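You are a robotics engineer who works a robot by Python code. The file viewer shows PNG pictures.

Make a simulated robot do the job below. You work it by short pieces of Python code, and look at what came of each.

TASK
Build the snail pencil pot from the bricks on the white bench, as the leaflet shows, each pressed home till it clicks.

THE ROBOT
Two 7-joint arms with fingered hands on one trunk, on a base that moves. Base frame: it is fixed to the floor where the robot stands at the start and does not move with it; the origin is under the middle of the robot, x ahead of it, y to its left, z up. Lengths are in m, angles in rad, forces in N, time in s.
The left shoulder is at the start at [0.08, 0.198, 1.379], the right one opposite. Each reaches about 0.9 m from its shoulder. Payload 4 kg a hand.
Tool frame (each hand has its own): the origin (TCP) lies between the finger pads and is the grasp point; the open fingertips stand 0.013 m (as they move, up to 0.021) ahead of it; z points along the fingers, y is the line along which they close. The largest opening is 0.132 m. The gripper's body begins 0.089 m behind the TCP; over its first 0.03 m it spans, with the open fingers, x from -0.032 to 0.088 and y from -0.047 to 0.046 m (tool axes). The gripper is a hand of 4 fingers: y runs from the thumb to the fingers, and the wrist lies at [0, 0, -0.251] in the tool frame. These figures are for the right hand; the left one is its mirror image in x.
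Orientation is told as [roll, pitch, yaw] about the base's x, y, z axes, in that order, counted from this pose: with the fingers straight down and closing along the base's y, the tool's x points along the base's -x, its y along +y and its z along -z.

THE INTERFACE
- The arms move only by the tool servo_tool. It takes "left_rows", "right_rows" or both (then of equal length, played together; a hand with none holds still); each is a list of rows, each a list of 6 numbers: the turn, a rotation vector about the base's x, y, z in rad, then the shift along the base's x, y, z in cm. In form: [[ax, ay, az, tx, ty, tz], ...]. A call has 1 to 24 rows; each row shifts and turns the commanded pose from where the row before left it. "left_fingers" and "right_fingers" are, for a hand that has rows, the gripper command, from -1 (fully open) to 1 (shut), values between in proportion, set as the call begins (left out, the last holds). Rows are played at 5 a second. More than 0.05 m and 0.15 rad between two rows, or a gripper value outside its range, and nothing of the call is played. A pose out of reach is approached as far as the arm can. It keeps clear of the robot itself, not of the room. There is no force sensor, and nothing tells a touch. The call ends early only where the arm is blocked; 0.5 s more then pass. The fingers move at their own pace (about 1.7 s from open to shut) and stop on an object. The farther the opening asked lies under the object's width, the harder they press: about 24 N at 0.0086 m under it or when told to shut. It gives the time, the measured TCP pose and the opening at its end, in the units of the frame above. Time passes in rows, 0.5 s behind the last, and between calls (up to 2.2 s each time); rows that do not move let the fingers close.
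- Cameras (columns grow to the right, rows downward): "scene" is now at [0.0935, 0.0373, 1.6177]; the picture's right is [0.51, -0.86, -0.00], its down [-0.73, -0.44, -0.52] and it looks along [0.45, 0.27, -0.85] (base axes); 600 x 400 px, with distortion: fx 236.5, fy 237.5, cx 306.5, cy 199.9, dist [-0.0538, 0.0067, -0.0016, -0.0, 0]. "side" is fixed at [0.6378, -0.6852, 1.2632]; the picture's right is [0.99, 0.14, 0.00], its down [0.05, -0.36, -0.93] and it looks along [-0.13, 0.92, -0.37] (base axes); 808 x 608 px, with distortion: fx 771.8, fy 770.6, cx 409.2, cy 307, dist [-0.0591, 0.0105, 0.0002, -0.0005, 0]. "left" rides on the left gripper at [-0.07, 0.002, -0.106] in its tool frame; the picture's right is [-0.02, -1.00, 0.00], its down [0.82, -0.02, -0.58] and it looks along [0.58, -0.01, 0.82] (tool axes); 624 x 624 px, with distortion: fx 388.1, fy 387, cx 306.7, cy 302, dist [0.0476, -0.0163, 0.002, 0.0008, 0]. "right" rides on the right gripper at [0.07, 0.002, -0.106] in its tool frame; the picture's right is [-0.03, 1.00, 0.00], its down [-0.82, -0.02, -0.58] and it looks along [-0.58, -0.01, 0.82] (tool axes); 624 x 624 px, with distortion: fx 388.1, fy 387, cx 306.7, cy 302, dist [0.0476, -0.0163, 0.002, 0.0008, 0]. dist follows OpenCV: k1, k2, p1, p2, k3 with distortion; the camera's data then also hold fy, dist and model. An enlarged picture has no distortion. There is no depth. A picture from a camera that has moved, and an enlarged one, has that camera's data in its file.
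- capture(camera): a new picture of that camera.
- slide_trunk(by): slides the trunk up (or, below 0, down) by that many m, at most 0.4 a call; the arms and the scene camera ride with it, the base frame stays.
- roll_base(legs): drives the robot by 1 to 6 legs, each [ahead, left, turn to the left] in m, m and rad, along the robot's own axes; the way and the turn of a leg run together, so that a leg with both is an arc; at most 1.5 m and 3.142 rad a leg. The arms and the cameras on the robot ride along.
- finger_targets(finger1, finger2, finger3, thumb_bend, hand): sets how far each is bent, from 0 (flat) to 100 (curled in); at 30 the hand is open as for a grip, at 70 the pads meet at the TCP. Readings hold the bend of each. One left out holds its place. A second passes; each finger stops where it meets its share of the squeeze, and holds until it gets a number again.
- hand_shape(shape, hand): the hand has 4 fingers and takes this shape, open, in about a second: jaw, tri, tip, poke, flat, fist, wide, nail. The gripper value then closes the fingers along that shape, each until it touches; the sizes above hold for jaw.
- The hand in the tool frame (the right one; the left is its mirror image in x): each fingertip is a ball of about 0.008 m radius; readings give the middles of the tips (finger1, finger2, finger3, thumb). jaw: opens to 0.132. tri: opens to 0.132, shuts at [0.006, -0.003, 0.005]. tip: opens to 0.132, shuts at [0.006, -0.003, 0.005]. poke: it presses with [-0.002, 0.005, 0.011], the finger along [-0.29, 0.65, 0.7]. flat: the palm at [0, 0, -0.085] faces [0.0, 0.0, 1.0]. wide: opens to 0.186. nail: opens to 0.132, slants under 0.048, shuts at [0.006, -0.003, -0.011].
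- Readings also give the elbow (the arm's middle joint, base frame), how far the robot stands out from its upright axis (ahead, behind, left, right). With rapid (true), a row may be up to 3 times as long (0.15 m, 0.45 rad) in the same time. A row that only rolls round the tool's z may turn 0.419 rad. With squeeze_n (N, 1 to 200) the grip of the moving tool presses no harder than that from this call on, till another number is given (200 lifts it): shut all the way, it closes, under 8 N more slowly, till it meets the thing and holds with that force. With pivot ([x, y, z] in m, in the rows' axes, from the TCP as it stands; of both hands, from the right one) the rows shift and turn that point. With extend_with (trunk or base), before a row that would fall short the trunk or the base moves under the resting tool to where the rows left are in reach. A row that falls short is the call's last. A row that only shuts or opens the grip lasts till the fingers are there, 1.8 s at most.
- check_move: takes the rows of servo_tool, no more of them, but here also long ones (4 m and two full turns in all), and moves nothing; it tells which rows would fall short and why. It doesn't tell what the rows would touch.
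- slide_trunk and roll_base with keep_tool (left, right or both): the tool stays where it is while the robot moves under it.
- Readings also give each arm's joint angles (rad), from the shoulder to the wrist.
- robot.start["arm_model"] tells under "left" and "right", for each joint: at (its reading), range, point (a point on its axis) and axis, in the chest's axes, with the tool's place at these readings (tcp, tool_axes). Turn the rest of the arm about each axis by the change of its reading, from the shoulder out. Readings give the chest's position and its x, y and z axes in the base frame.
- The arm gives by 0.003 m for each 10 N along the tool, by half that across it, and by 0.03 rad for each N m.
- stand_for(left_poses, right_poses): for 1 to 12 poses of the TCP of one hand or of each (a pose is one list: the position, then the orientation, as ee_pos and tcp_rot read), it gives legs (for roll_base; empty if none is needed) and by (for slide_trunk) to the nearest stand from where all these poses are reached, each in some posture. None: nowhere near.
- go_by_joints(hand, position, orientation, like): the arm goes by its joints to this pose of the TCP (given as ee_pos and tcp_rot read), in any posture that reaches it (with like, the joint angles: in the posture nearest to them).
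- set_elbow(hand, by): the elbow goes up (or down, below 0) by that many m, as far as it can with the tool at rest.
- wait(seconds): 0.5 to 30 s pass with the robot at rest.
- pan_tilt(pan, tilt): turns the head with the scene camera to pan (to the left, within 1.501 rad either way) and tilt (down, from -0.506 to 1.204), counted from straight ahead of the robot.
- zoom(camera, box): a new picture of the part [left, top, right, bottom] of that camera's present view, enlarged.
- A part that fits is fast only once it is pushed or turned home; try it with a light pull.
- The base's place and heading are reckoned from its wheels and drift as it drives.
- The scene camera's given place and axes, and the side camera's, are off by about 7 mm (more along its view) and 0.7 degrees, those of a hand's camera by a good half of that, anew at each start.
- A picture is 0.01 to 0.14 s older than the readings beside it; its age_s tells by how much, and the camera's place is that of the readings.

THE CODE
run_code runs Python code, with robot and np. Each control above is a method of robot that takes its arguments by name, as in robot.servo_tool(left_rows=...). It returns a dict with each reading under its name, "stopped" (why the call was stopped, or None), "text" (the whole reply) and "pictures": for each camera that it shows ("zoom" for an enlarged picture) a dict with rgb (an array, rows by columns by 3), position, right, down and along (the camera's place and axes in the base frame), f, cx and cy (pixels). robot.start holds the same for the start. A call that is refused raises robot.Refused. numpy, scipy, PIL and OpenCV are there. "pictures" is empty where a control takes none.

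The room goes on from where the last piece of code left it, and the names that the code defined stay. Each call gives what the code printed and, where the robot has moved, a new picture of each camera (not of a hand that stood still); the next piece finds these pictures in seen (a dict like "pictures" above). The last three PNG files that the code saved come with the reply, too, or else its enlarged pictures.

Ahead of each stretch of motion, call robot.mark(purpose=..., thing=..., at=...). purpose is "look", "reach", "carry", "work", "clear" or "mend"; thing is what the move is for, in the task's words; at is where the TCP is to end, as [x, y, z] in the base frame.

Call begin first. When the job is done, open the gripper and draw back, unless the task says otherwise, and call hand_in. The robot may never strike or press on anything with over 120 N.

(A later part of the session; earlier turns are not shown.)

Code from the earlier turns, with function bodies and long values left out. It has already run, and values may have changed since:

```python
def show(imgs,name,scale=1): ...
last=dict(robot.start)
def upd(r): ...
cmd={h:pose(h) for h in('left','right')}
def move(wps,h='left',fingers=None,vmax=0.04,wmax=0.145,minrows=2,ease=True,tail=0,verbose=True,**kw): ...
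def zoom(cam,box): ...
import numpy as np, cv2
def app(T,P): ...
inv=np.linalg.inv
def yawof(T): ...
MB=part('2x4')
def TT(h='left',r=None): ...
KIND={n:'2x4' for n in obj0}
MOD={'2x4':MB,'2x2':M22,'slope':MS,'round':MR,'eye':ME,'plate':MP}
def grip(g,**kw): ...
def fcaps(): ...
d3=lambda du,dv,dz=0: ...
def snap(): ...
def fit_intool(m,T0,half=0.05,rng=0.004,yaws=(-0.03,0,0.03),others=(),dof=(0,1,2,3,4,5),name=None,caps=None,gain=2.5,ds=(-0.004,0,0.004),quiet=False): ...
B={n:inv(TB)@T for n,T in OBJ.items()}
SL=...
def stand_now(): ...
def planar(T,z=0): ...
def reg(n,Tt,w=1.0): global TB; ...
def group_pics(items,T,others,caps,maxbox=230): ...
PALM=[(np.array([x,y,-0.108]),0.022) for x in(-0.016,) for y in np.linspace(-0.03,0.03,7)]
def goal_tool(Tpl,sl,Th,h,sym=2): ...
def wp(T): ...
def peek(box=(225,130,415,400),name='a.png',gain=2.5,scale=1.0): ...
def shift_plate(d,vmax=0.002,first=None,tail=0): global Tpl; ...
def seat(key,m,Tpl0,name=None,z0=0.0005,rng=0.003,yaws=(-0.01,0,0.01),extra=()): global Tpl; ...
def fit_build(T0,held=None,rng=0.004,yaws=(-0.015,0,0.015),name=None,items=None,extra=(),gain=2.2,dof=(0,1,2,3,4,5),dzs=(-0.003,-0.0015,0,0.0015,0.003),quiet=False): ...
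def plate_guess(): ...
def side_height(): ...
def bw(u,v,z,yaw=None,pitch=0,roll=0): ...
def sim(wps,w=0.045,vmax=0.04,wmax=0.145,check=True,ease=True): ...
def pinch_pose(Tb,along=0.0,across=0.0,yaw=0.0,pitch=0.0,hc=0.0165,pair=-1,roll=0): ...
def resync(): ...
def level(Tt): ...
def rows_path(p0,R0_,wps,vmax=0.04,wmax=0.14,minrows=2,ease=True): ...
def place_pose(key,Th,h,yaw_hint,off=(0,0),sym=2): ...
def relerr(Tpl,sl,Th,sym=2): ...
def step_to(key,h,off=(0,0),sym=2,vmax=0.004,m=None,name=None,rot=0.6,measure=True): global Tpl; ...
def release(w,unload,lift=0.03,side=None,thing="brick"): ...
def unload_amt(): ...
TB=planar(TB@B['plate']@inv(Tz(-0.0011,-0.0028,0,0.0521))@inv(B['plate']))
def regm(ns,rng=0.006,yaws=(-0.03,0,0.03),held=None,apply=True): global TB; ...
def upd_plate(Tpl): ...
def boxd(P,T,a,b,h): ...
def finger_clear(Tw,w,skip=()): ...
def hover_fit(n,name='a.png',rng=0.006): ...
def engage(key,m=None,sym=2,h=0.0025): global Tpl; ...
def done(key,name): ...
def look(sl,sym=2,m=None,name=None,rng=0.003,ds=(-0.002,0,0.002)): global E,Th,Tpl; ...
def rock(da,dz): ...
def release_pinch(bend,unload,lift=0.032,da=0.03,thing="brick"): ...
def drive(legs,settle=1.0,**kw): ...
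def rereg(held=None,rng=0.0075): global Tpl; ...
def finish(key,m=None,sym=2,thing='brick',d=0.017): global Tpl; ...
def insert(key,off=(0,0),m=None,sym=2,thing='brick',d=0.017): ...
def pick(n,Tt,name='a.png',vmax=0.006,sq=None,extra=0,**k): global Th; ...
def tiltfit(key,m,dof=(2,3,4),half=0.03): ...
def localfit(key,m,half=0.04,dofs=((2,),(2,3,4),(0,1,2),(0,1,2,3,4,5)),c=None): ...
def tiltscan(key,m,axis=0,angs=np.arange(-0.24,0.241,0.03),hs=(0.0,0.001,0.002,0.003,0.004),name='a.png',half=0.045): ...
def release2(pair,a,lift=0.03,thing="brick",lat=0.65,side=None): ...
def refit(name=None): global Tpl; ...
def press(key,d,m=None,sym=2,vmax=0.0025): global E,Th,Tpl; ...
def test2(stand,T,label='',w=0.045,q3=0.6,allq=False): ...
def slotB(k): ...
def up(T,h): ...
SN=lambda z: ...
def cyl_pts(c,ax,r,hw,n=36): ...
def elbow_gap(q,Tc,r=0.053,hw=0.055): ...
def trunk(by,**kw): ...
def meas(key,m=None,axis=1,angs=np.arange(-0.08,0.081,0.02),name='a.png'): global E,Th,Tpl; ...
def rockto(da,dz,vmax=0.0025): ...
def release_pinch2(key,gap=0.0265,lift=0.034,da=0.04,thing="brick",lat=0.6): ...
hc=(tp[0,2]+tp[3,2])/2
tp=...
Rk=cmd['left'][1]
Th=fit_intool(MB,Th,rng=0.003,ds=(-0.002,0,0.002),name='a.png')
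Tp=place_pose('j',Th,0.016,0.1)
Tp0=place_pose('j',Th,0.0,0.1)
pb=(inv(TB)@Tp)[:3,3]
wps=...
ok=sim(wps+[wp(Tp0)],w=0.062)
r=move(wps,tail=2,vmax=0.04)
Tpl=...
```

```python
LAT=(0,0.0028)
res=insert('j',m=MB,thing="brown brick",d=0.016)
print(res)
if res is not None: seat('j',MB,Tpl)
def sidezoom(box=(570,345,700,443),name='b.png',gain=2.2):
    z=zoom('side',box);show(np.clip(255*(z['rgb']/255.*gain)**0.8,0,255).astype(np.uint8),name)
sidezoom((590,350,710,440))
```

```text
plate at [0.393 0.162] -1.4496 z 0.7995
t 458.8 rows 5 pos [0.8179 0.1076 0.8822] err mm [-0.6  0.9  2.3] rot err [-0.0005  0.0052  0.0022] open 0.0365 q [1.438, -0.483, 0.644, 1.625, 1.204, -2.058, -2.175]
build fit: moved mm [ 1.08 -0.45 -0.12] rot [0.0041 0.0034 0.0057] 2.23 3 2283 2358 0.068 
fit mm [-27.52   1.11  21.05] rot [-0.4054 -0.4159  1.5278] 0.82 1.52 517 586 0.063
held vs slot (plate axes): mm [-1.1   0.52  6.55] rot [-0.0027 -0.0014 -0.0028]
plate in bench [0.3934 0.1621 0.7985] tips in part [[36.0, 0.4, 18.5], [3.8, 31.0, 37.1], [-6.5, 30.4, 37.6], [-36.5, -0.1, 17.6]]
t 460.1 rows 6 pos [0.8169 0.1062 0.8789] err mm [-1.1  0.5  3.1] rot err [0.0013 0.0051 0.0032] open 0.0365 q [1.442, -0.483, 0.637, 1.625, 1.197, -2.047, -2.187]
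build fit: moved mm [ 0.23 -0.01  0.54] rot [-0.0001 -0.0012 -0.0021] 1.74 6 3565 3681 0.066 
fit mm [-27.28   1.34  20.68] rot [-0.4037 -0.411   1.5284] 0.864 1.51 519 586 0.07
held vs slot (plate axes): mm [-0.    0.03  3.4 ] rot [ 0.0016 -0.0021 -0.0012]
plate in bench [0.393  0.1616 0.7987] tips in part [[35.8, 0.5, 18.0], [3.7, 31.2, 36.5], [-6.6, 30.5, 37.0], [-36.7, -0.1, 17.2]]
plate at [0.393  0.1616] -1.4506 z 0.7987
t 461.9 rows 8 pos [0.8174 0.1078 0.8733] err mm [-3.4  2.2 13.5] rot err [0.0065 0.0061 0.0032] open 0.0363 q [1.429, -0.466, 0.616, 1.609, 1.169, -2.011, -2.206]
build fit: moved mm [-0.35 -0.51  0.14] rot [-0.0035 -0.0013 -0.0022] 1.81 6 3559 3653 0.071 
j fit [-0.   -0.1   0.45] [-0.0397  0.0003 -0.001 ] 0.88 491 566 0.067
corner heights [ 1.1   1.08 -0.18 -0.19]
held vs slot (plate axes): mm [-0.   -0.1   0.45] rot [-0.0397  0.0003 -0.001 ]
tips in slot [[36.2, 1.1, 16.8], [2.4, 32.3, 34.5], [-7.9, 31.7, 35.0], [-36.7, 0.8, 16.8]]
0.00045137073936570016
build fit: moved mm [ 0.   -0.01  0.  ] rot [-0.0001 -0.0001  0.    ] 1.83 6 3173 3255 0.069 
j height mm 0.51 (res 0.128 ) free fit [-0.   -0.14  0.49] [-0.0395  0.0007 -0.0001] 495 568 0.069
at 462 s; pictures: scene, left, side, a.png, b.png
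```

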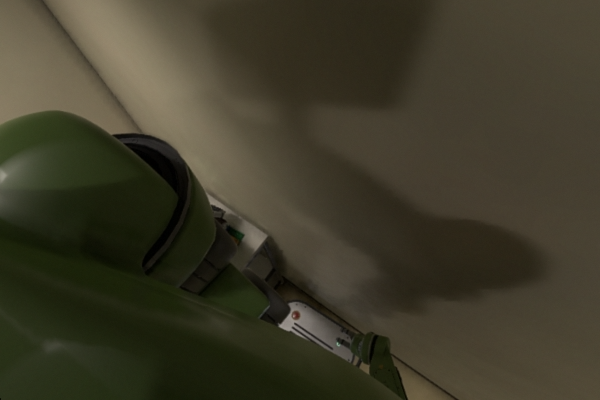

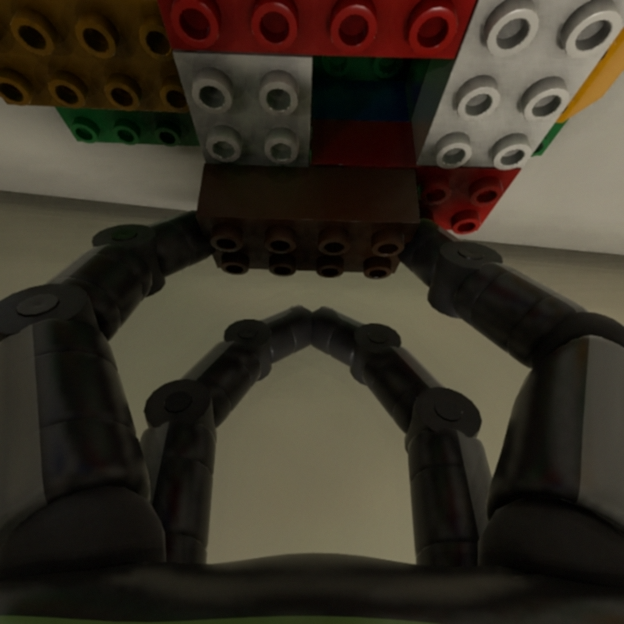

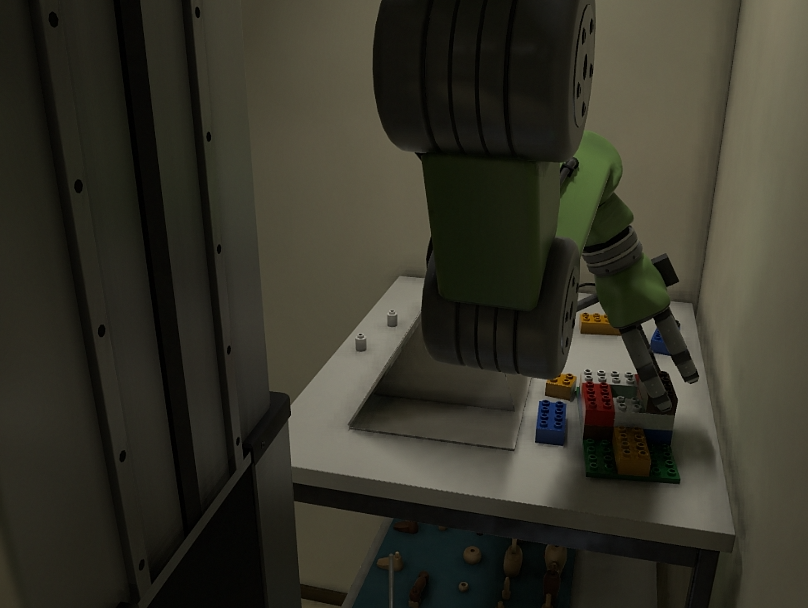

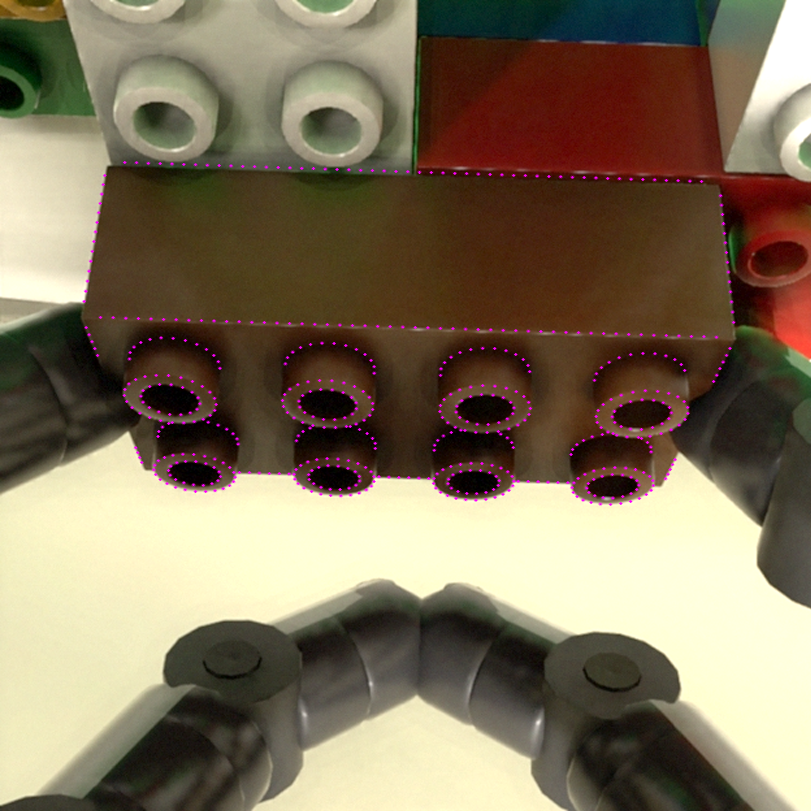

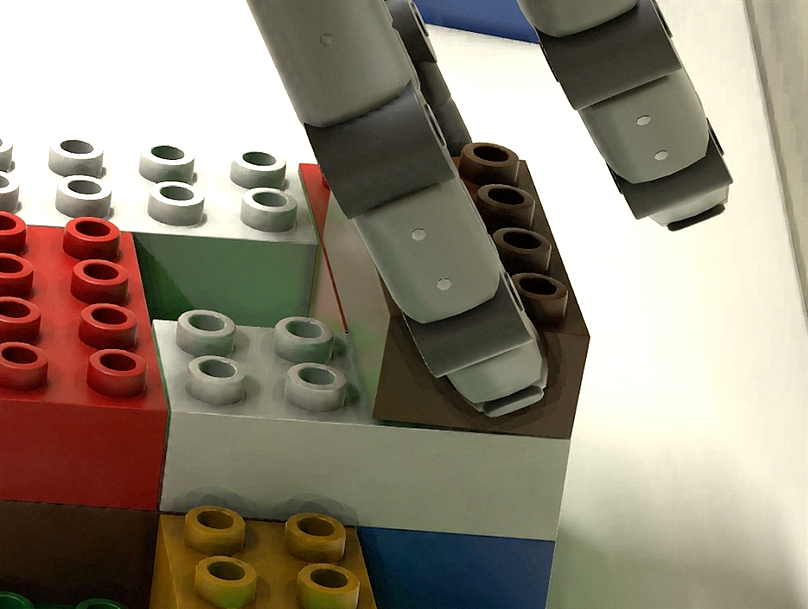

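```python
shift_plate([0,-0.0028,-0.0005],vmax=0.0009,tail=1)
meas('j',axis=0,angs=np.arange(-0.06,0.031,0.015));seat('j',MB,Tpl);sidezoom((590,350,710,440))
```

```text
t 462.9 rows 5 pos [0.817  0.1078 0.8733] err mm [-1.   2.1 14. ] rot err [0.0073 0.0031 0.0057] open 0.0363 q [1.438, -0.469, 0.618, 1.611, 1.176, -2.014, -2.211]
build fit: moved mm [-0.29 -0.02  0.73] rot [-0.0027 -0.0003  0.0004] 1.93 6 3438 3548 0.07 
j fit [ 0.   -0.07 -0.07] [-0.0062  0.001  -0.0001] 0.89 510 536 0.064
corner heights [ 0.06 -0.01 -0.14 -0.2 ]
held vs slot (plate axes): mm [ 0.   -0.07 -0.07] rot [-0.0062  0.001  -0.0001]
tips in slot [[36.2, 0.3, 16.2], [2.4, 31.5, 33.9], [-7.9, 30.9, 34.5], [-36.8, -0.0, 16.1]]
build fit: moved mm [-0.  0. -0.] rot [-0.  0.  0.] 1.81 6 3465 3560 0.07 
j height mm -0.01 (res 0.066 ) free fit [ 0.   -0.06 -0.09] [-0.0063  0.0009 -0.0001] 501 536 0.065
at 463 s; pictures: scene, side, a.png, b.png
```

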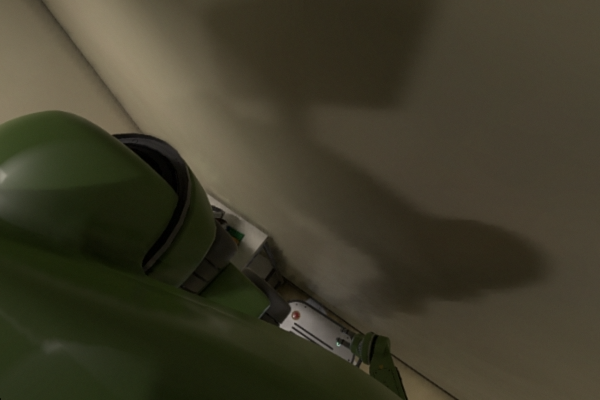

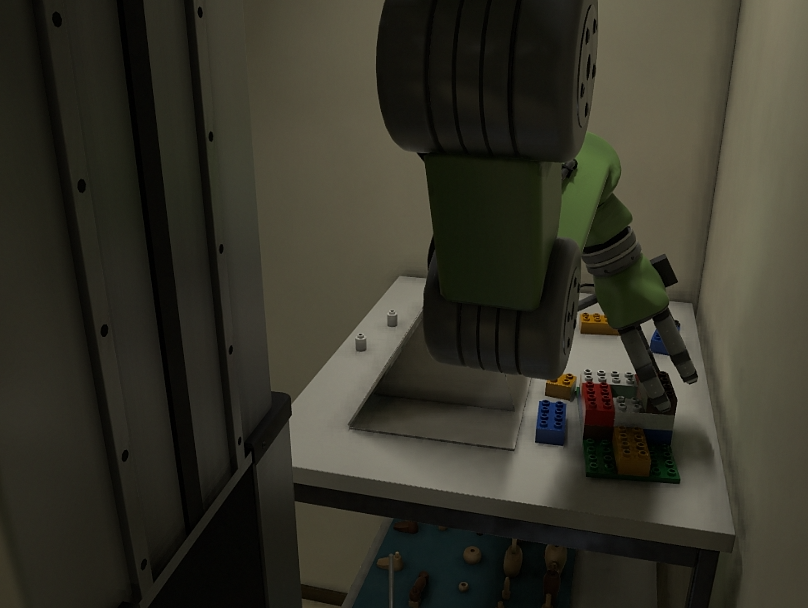

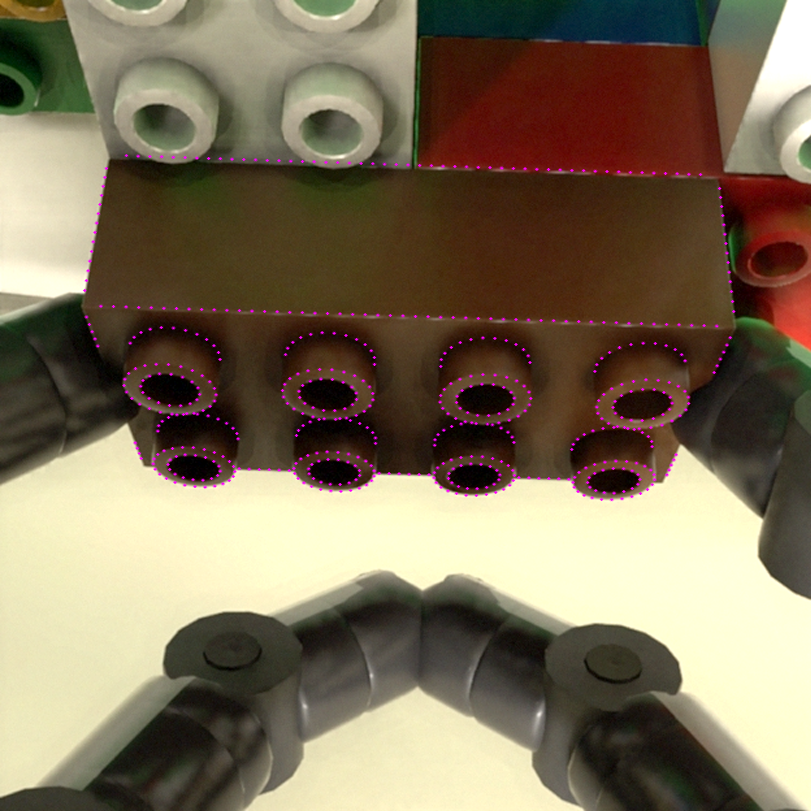

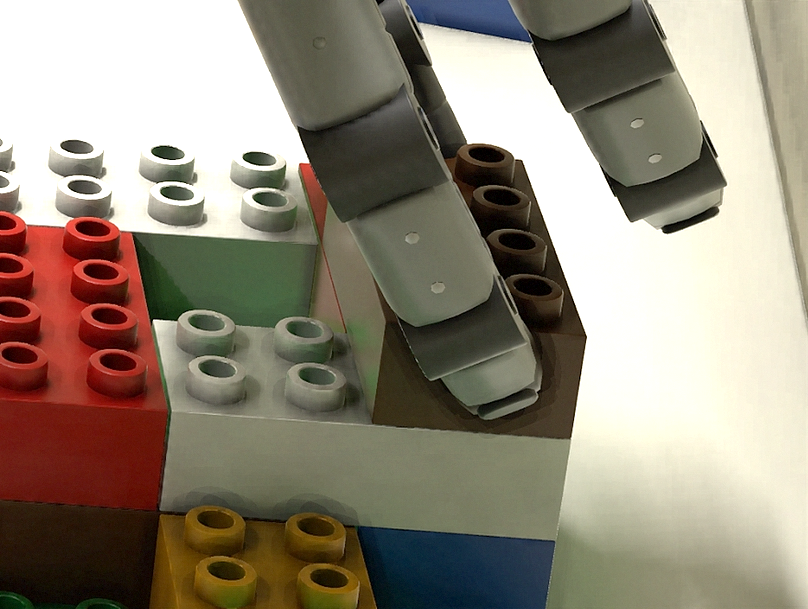

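```python
release2(-1,0.045,lift=0.034,thing="brown brick");done('j','brownFarR')
refit();seat('j',MB,Tpl)
resync();KI=dict(yaw=np.pi/2,pitch=0.12,hc=0.0178,across=0.0)
Tg=TB@pinch_pose(B['blueMid'],**KI);Thv=up(Tg,0.038);pb=(inv(TB)@Thv)[:3,3];print(pb,yawof(inv(TB)@Tg));finger_clear(Tg,0.074,skip=('blueMid',))
wps=[bw(0.405,0.175,0.915,0.9,pitch=0.25),bw(0.36,0.175,0.912,1.9,pitch=0.08),bw(0.315,0.16,0.90,2.85,pitch=0.1),wp(up(Thv,0.015)),wp(Thv)]
print(sim(wps+[wp(Tg)],w=0.074))
```

```text
465.3 [[-0.018, 0.0466, 0.0049], [0.0179, 0.005, 0.0045], [0.0176, -0.0053, 0.0037], [-0.0185, -0.0456, 0.0062]]
t 467.0 rows 6 pos [0.8185 0.1064 0.9094] err mm [ 1.  -0.6  3.2] rot err [0.0013 0.0041 0.0022] open 0.0771 q [1.44, -0.518, 0.721, 1.653, 1.262, -2.152, -2.087]
build fit: moved mm [-1.28  0.69  1.14] rot [-0.005  -0.0006 -0.0026] 2.63 3 2419 2476 0.064 
plate at [0.3935 0.163 ] -1.4532 z 0.7994
build fit: moved mm [ 0.   -0.   -0.01] rot [0.0004 0.0001 0.0001] 2.11 3 1834 1866 0.061 
j height mm 0.03 (res 0.06 ) free fit [-0.02  0.09 -0.15] [-0.0043  0.0006 -0.0009] 552 573 0.043
[0.2937 0.147  0.8612] -3.093255937534146
hand clearance mm {'leaflet': np.float64(8.3), 'yel22': np.float64(16.5), 'h': np.float64(18.4), 'c': np.float64(20.8)}
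rows 27 min clearance mm [wall,left wall,leaflet] arm [ 85. 414.  39.] @ [10 13 26] hand [ 37. 385.   8.] @ [ 0  0 26] ik 0.0 q end [ 1.41 -0.69  0.99  1.3   0.53 -1.98  0.8 ]
True
at 467 s; pictures: scene, left, side, 1150_zoom.png, 1151_zoom.png, 1152_zoom.png
```

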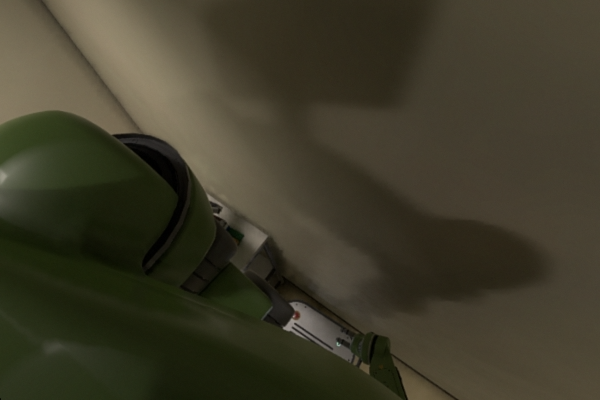

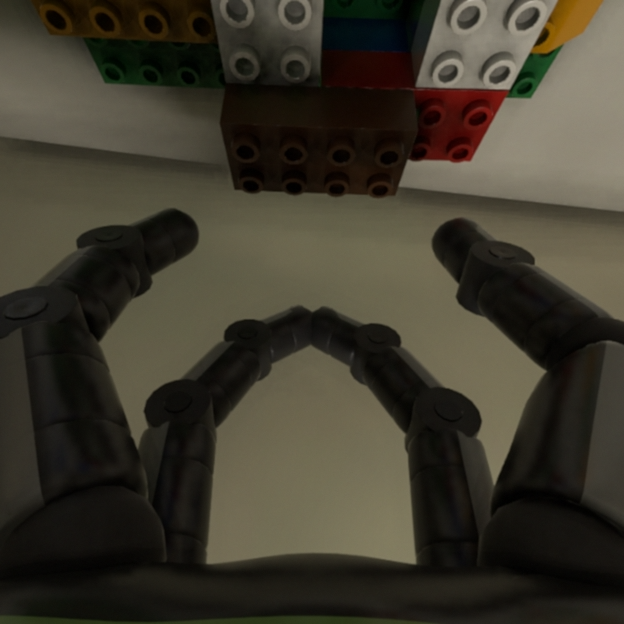

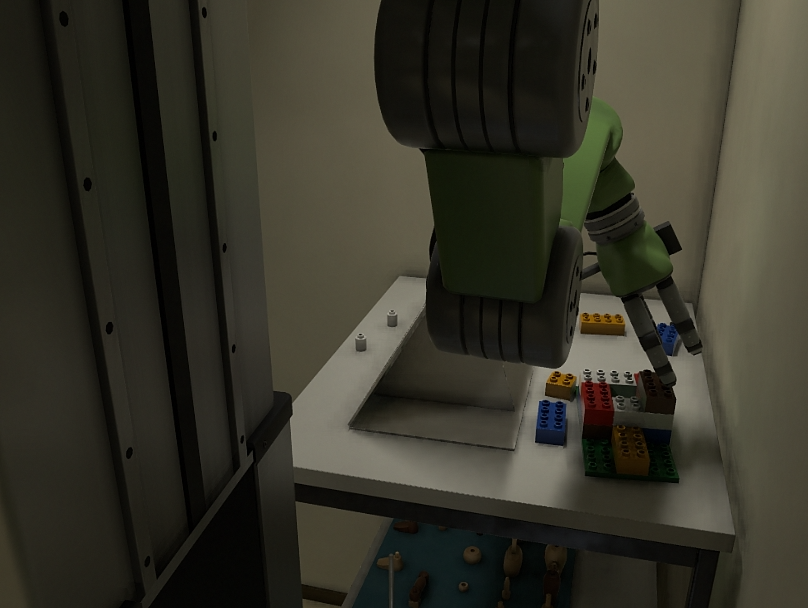

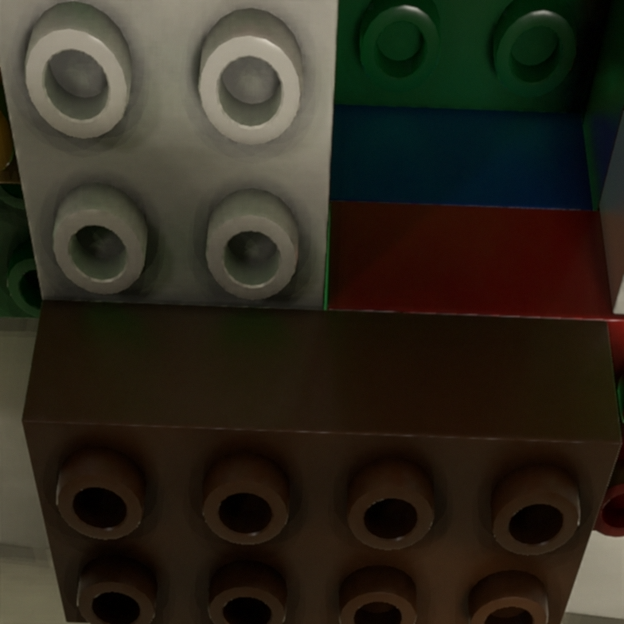

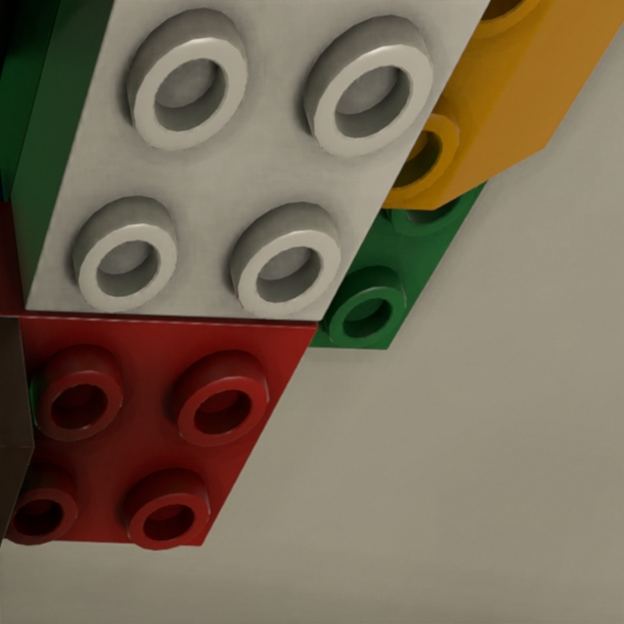

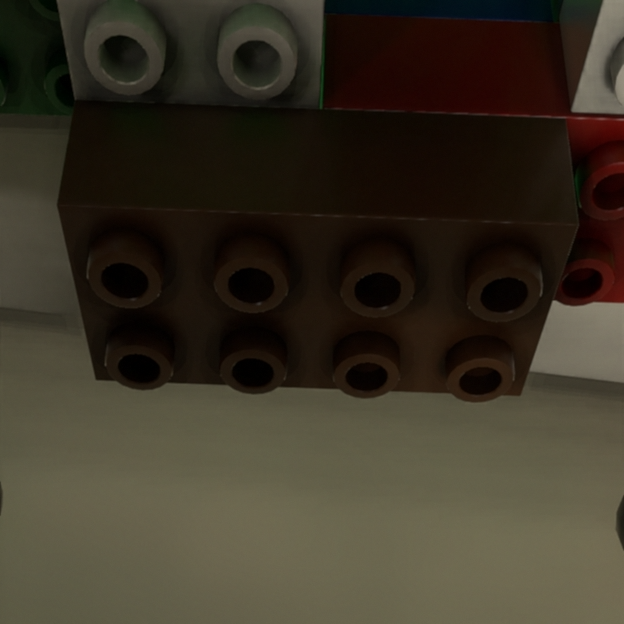

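```python
robot.mark(purpose="reach",thing="blue brick",at=[float(x) for x in Tg[:3,3]])
r=move(wps,tail=1,vmax=0.03)
if not r['stopped']: Th=hover_fit('blueMid');print(last['left_fingertips'])
```

```text
t 473.2 rows 27 pos [0.671  0.1029 0.8612] err mm [ 0.3 -0.9 -0. ] rot err [-0.0072 -0.0024  0.0054] open 0.0771 q [1.412, -0.773, 1.134, 1.325, 0.609, -2.112, 0.867]
fit mm [-25.24  -0.61  59.3 ] rot [-0.0983 -0.0859  1.5695] 0.851 2.78 592 645 0.057
blueMid vs map mm [ 1.3 -1.7  1.1] 0.004
[[-0.0178, 0.0457, 0.0048], [0.0179, 0.005, 0.0045], [0.0176, -0.0053, 0.0037], [-0.0185, -0.0456, 0.0062]]
at 473 s; pictures: scene, left, side, a.png
```

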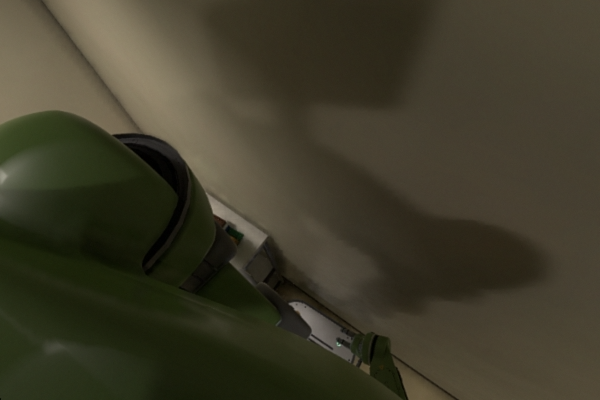

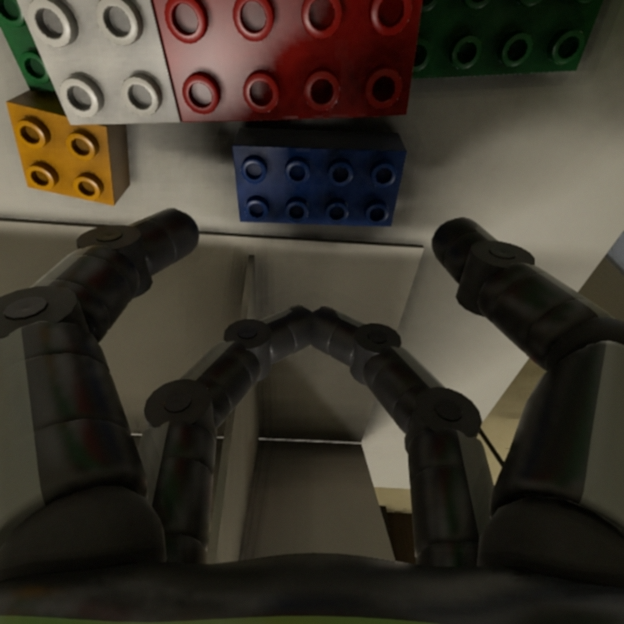

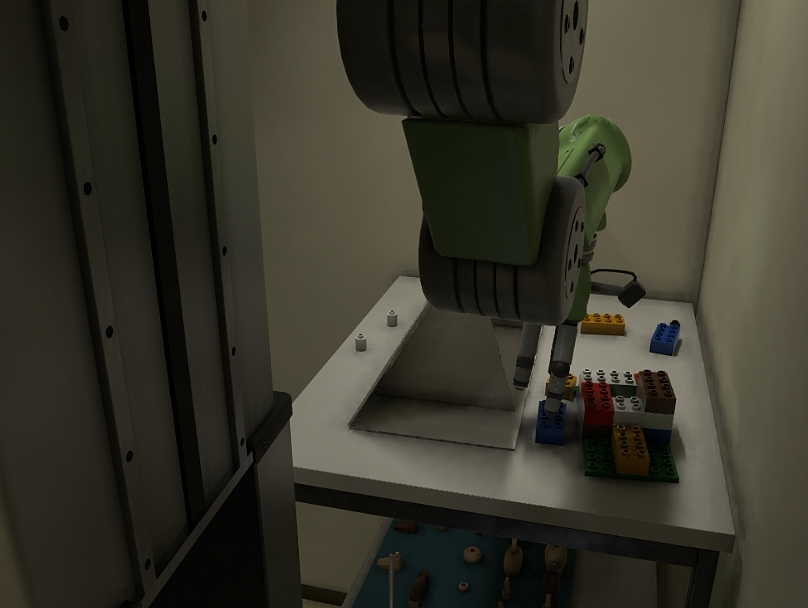

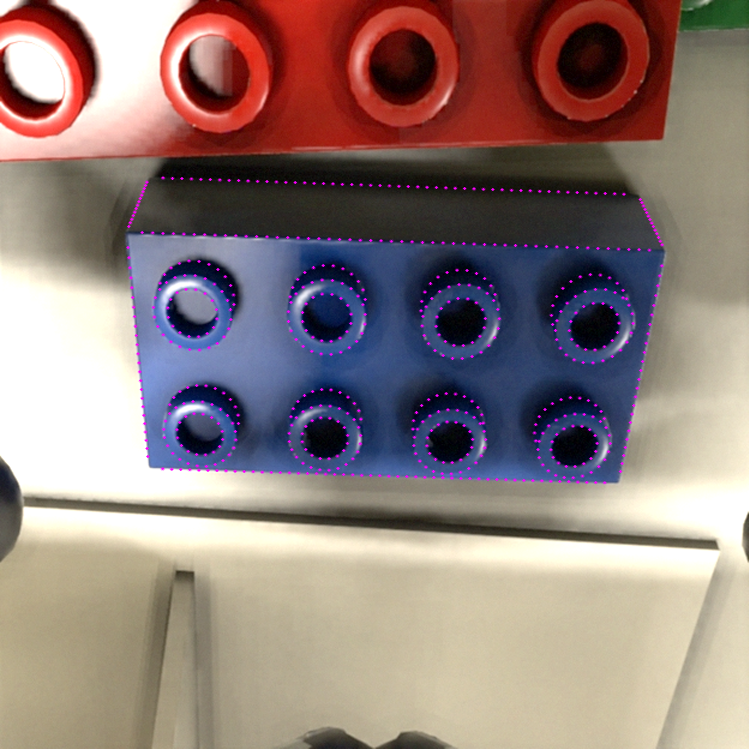

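```python
def pick(n,Tt,name='a.png',vmax=0.006,sq=None,extra=0,tol=0.0014,close=None,**k):
    global Th
    m=MOD[KIND[n]];resync();Tb=level(Tt);Tg=pinch_pose(Tb,**k);p,R=cmd['left'];rd=len(m['studs'])==1
    mid=Tg[:3,3].copy();mid[2]=p[2]+0.25*(mid[2]-p[2])
    r=move([(mid,Tg[:3,:3]),wp(Tg)],vmax=vmax,wmax=0.03)
    fk_=dict(half=0.025 if rd else 0.05,dof=(0,1,2) if rd else (0,1,2,3,4,5),yaws=(0,) if rd else (-0.03,0,0.03))
    snap();T0=inv(Tg)@Tb;T1=fit_intool(m,T0,caps=fcaps()+PALM,**fk_);e=Tg[:3,:3]@(T1[:3,3]-T0[:3,3]);print('part off by mm (base axes)',np.round(e*1000,1))
    if np.abs(e).max()>0.006:print('too far off; not gripping');Th=T1;return T1
    if abs(e[2])>tol or np.linalg.norm(e[:2])>1.5*tol:
        p,R=cmd['left'];move([(p+e*0.9,None)],vmax=0.002,ease=False);T1=T0
    if close is None:grip(1.0,**({} if sq is None else dict(squeeze_n=sq)))
    else:close()
    if extra:
        r=upd(robot.wait(seconds=extra));print(r['left_fingertips'],r['left_bend'])
    snap();fk_['dof']=(0,1,2,3,4) if rd else (0,1,2,3,4,5)
    Th=fit_intool(m,T1,name=name,**fk_);del B[n]
    print('tips in part',np.round(app(inv(Th),np.array(last['left_fingertips']))*1000,1).tolist())
    return Th
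KI['hc']=0.0175
Th=pick('blueMid',Th,extra=0.6,**KI)
```

```text
t 475.1 rows 8 pos [0.672  0.1037 0.8245] err mm [0.8 1.3 1.8] rot err [-0.0072 -0.0024  0.0065] open 0.0771 q [1.407, -0.716, 1.037, 1.276, 0.538, -1.983, 0.81]
fit mm [-19.94  -0.75  22.91] rot [-0.1029 -0.0865  1.5699] 0.824 2.81 562 634 0.059
part off by mm (base axes) [-0.3 -0.7 -0.5]
grip 475.8 0.0393 [[-0.018, 0.0401, 0.0048], [0.0178, 0.0071, 0.0063], [0.0183, -0.007, 0.0065], [-0.0191, -0.0393, 0.0062]] [51.0, 70.0, 70.0, 51.0] None
[[-0.0173, 0.0369, 0.0054], [0.0175, 0.0053, 0.0049], [0.0179, -0.0044, 0.0045], [-0.0192, -0.0358, 0.0056]] [53.0, 71.0, 71.0, 53.0]
fit mm [-19.81   0.54  21.52] rot [-0.1058 -0.0893  1.5681] 0.835 2.64 541 612 0.064
tips in part [[36.5, 0.5, 15.9], [5.0, 35.0, 21.1], [-4.7, 35.3, 21.6], [-36.2, -1.4, 16.3]]
at 476 s; pictures: scene, left, side, a.png
```

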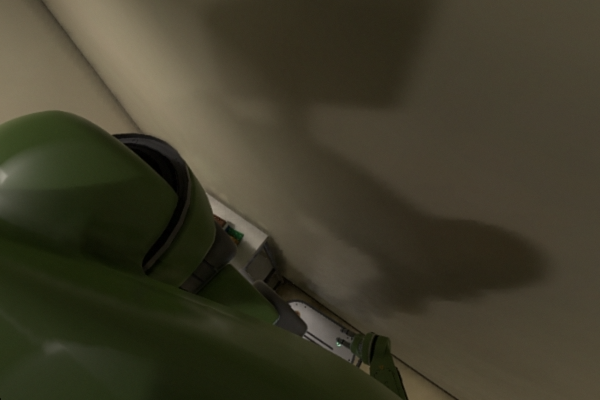

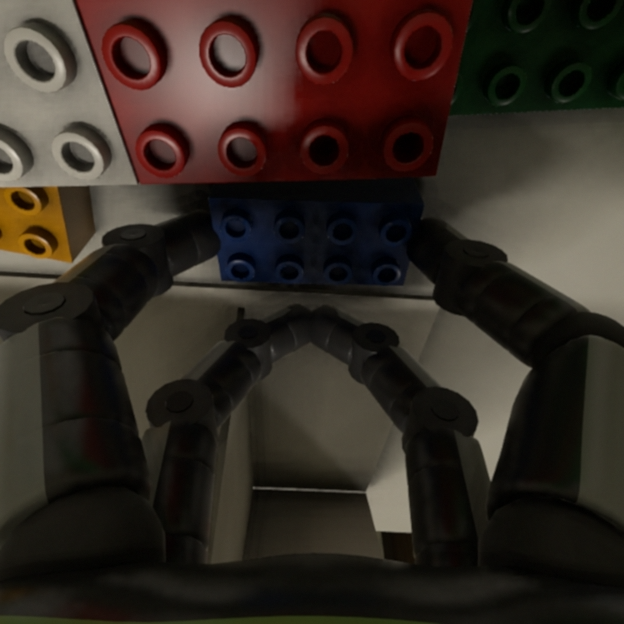

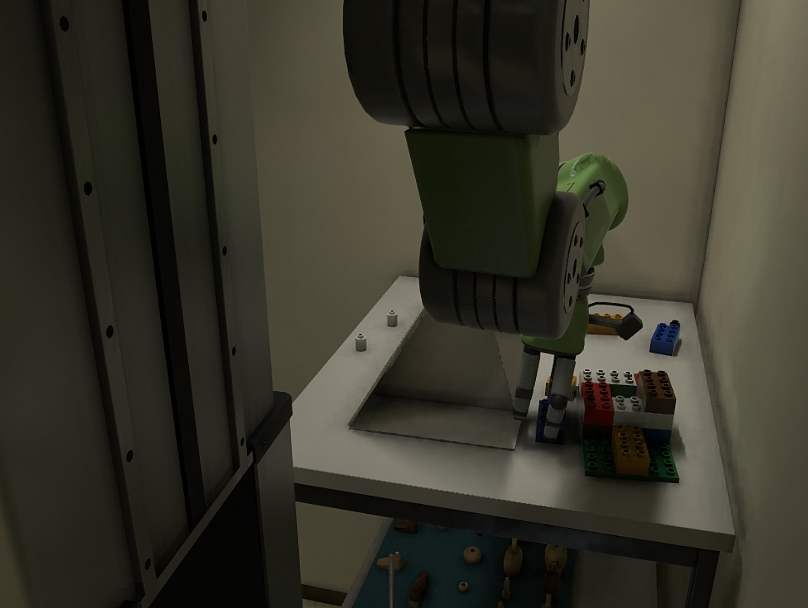

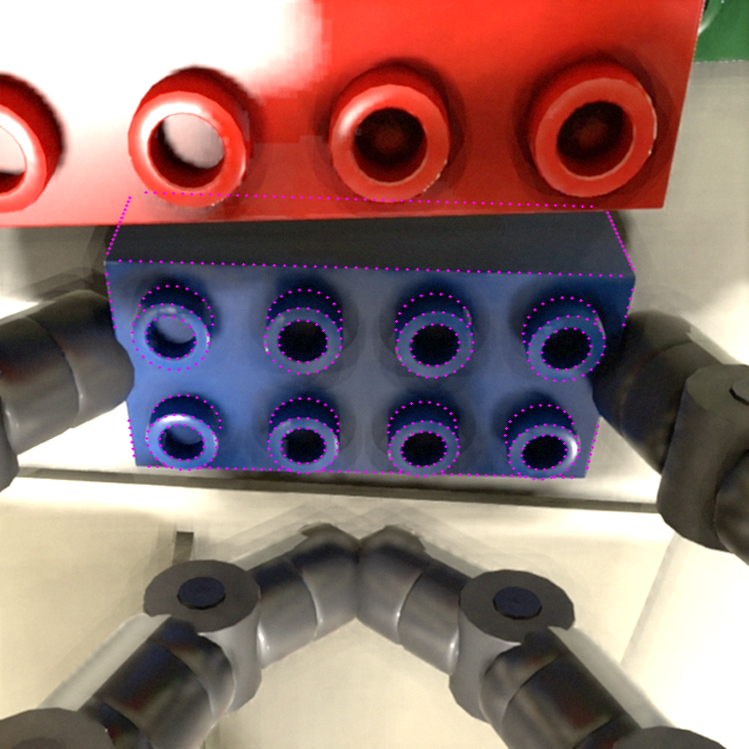

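```python
Tp=place_pose('i',Th,0.015,1.67,off=(-0.006,0));Tp0=place_pose('i',Th,0.0,1.67);pb=(inv(TB)@Tp)[:3,3];print(pb,yawof(inv(TB)@Tp));finger_clear(Tp0,0.074)
p,R=cmd['left']
wps=[(p+d3(0.001,0,0.03),None),(p+d3(0.004,0.004,0.06),None),bw(0.335,0.215,0.895,2.4,pitch=0.12),(app(TB,[pb[0]-0.012,pb[1]+0.008,0.892]),Tp[:3,:3]),wp(Tp)]
if sim(wps,w=0.062):
    robot.mark(purpose="carry",thing="blue brick",at=[float(x) for x in Tp0[:3,3]])
    r=move(wps,tail=1,vmax=0.025)
    if not r['stopped']:
        Tpl=plate_guess();look(SL['i'],2,MB,name='a.png',rng=0.005)
```

```text
[0.4008 0.2353 0.8826] 1.6872360913709112
hand clearance mm {'h': np.float64(4.2), 'f': np.float64(8.8), 'j': np.float64(11.7), 'g': np.float64(11.7)}
rows 16 min clearance mm [wall,left wall,leaflet] arm [ 48. 358.  40.] @ [15 13  0] hand [ 38. 345.  10.] @ [15 13  0] ik 0.0 q end [ 1.19 -0.41  0.94  1.27  0.65 -2.1  -0.42]
t 480.3 rows 19 pos [0.7904 0.1783 0.8841] err mm [2.  1.  1.5] rot err [-0.0032  0.0044  0.0038] open 0.0349 q [1.187, -0.417, 0.981, 1.234, 0.646, -2.091, -0.421]
build fit: moved mm [0.71 0.03 1.3 ] rot [ 0.0002 -0.0053  0.0022] 2.76 2 1532 1594 0.073 
fit mm [-19.72   0.79  21.47] rot [-0.0986 -0.0902  1.5661] 0.887 1.71 560 613 0.055
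held vs slot (plate axes): mm [-7.34  2.31 15.59] rot [-0.0095  0.0061  0.004 ]
plate in bench [0.3936 0.1623 0.7996] tips in part [[36.2, 0.4, 16.0], [4.7, 35.0, 20.9], [-5.0, 35.3, 21.4], [-36.5, -1.3, 16.0]]
at 480 s; pictures: scene, left, side, a.png
```

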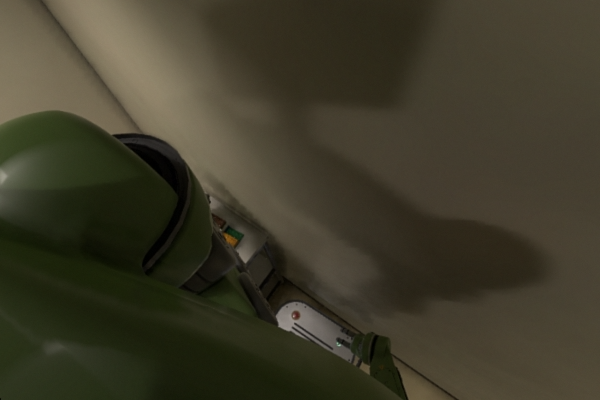

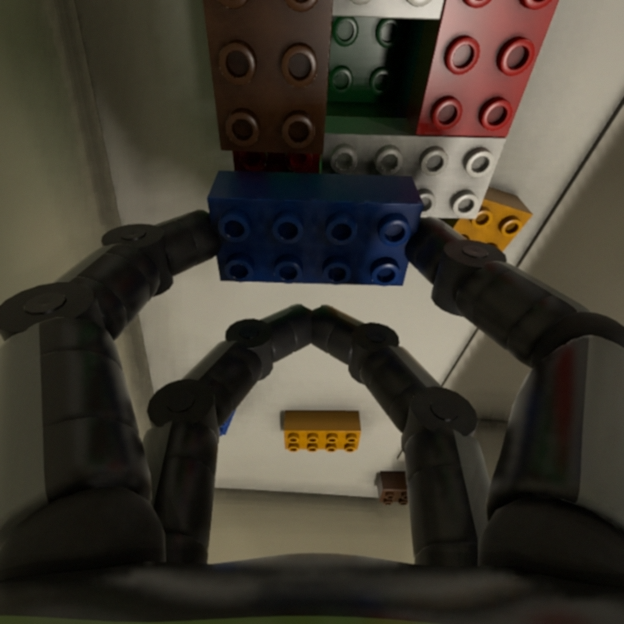

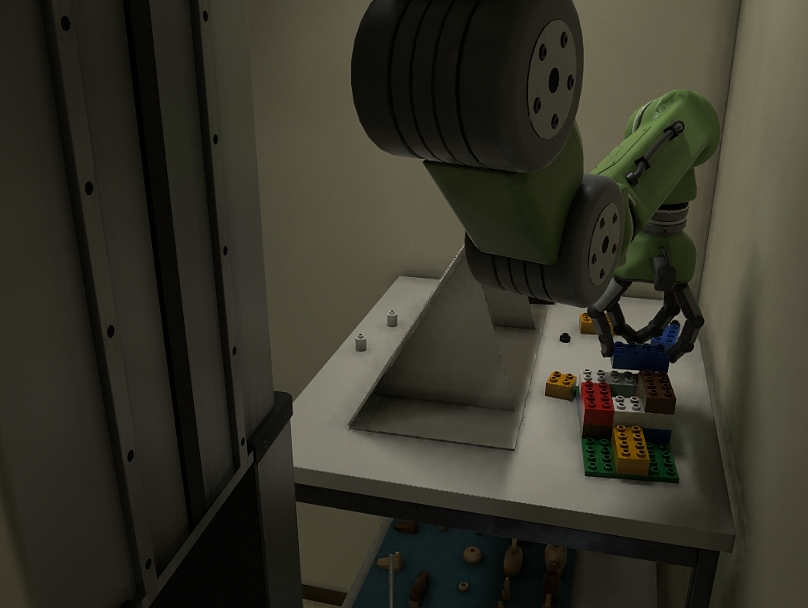

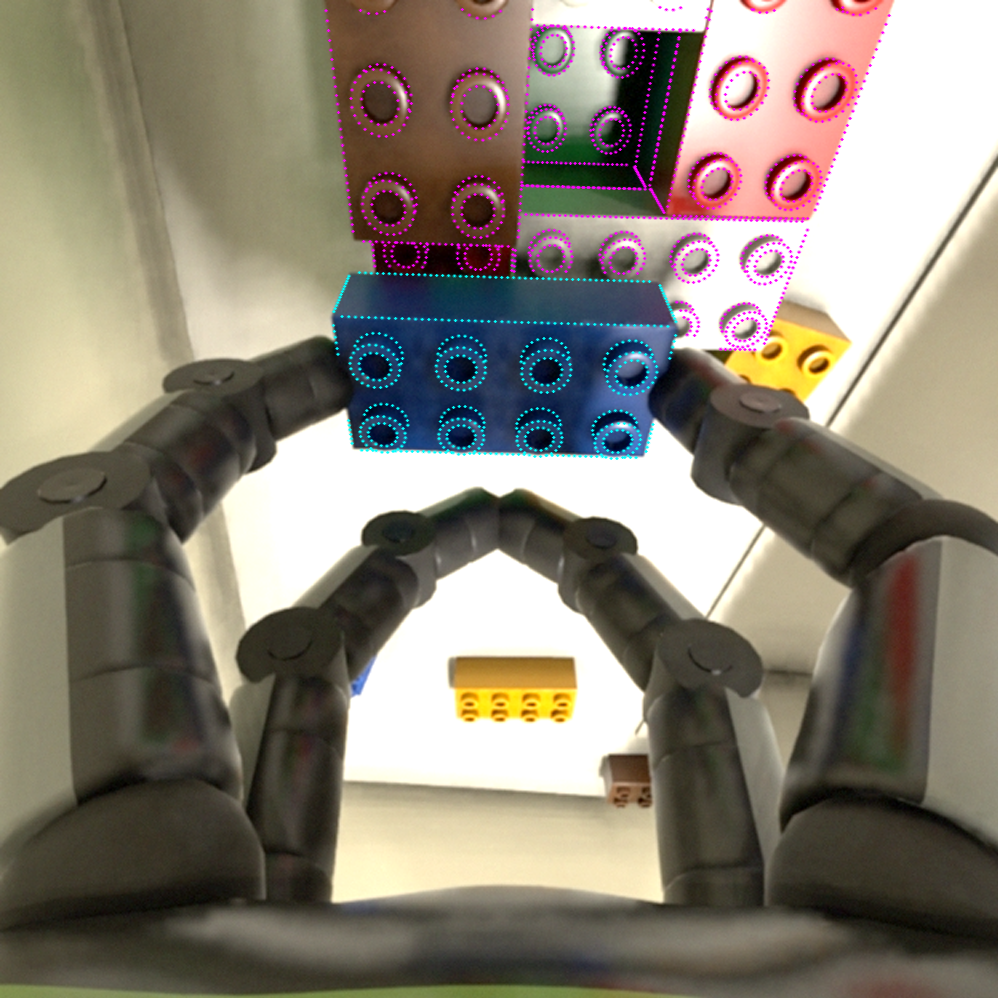

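```python
LAT=(0.0005,0)
res=insert('i',off=(-0.0012,0),m=MB,thing="blue brick",d=0.017)
print(res)
if res is not None: seat('i',MB,Tpl)
sidezoom((570,335,700,433))
```

```text
plate at [0.3936 0.1623] -1.451 z 0.7996
t 481.6 rows 5 pos [0.7864 0.1722 0.8739] err mm [0.4 0.9 0.4] rot err [-0.0066  0.0042  0.0064] open 0.0349 q [1.192, -0.435, 0.967, 1.244, 0.639, -2.065, -0.438]
build fit: moved mm [-1.2   0.01 -0.68] rot [ 0.0013  0.0034 -0.0037] 2.06 4 2296 2351 0.076 
fit mm [-19.72   0.8   21.46] rot [-0.099  -0.0901  1.5672] 0.901 1.85 521 576 0.059
held vs slot (plate axes): mm [-0.23 -0.12  7.  ] rot [-0.0049 -0.0012  0.0041]
plate in bench [0.3922 0.1629 0.7981] tips in part [[36.2, 0.4, 16.0], [4.7, 35.0, 20.9], [-5.0, 35.3, 21.4], [-36.5, -1.3, 16.0]]
t 482.7 rows 5 pos [0.7859 0.1713 0.8708] err mm [-0.2  0.2  1.8] rot err [-0.0056  0.0042  0.0034] open 0.0349 q [1.192, -0.433, 0.958, 1.243, 0.634, -2.051, -0.447]
build fit: moved mm [0.17 0.19 0.52] rot [-0.0006  0.0004  0.0024] 2.0 4 2295 2368 0.075 
fit mm [-19.62   0.95  21.22] rot [-0.0971 -0.0852  1.57  ] 0.902 1.54 533 574 0.056
held vs slot (plate axes): mm [-0.22  0.02  3.23] rot [-0.0026  0.0028 -0.001 ]
plate in bench [0.3917 0.1622 0.7989] tips in part [[36.1, 0.5, 15.7], [4.5, 35.0, 20.5], [-5.2, 35.3, 21.0], [-36.6, -1.5, 15.8]]
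plate at [0.3917 0.1622] -1.4527 z 0.7989
t 484.4 rows 8 pos [0.7871 0.1705 0.8649] err mm [ 1.  -0.1 12.9] rot err [-0.0056 -0.0008  0.0058] open 0.035 q [1.196, -0.421, 0.939, 1.23, 0.621, -2.023, -0.461]
build fit: moved mm [0.88 1.36 0.46] rot [ 0.0005 -0.0046  0.0013] 2.37 4 2279 2349 0.076 
i fit [ 0.05  0.05 -0.19] [ 0.001  -0.0035 -0.0009] 0.95 492 524 0.05
corner heights [-0.31 -0.09 -0.28 -0.06]
held vs slot (plate axes): mm [-0.05  0.05 -0.19] rot [ 0.0035  0.001  -0.0009]
tips in slot [[36.1, -0.6, 14.7], [4.4, 35.2, 18.1], [-5.3, 35.5, 18.6], [-35.6, -0.8, 14.7]]
-0.00018577243692800838
build fit: moved mm [ 0.   -0.03 -0.04] rot [-0.0004 -0.0002 -0.0002] 2.51 4 2234 2304 0.073 
i height mm -0.09 (res 0.064 ) free fit [ 0.03  0.04 -0.12] [ 0.0011 -0.0043 -0.0009] 496 524 0.054
at 484 s; pictures: scene, left, side, a.png, b.png
```

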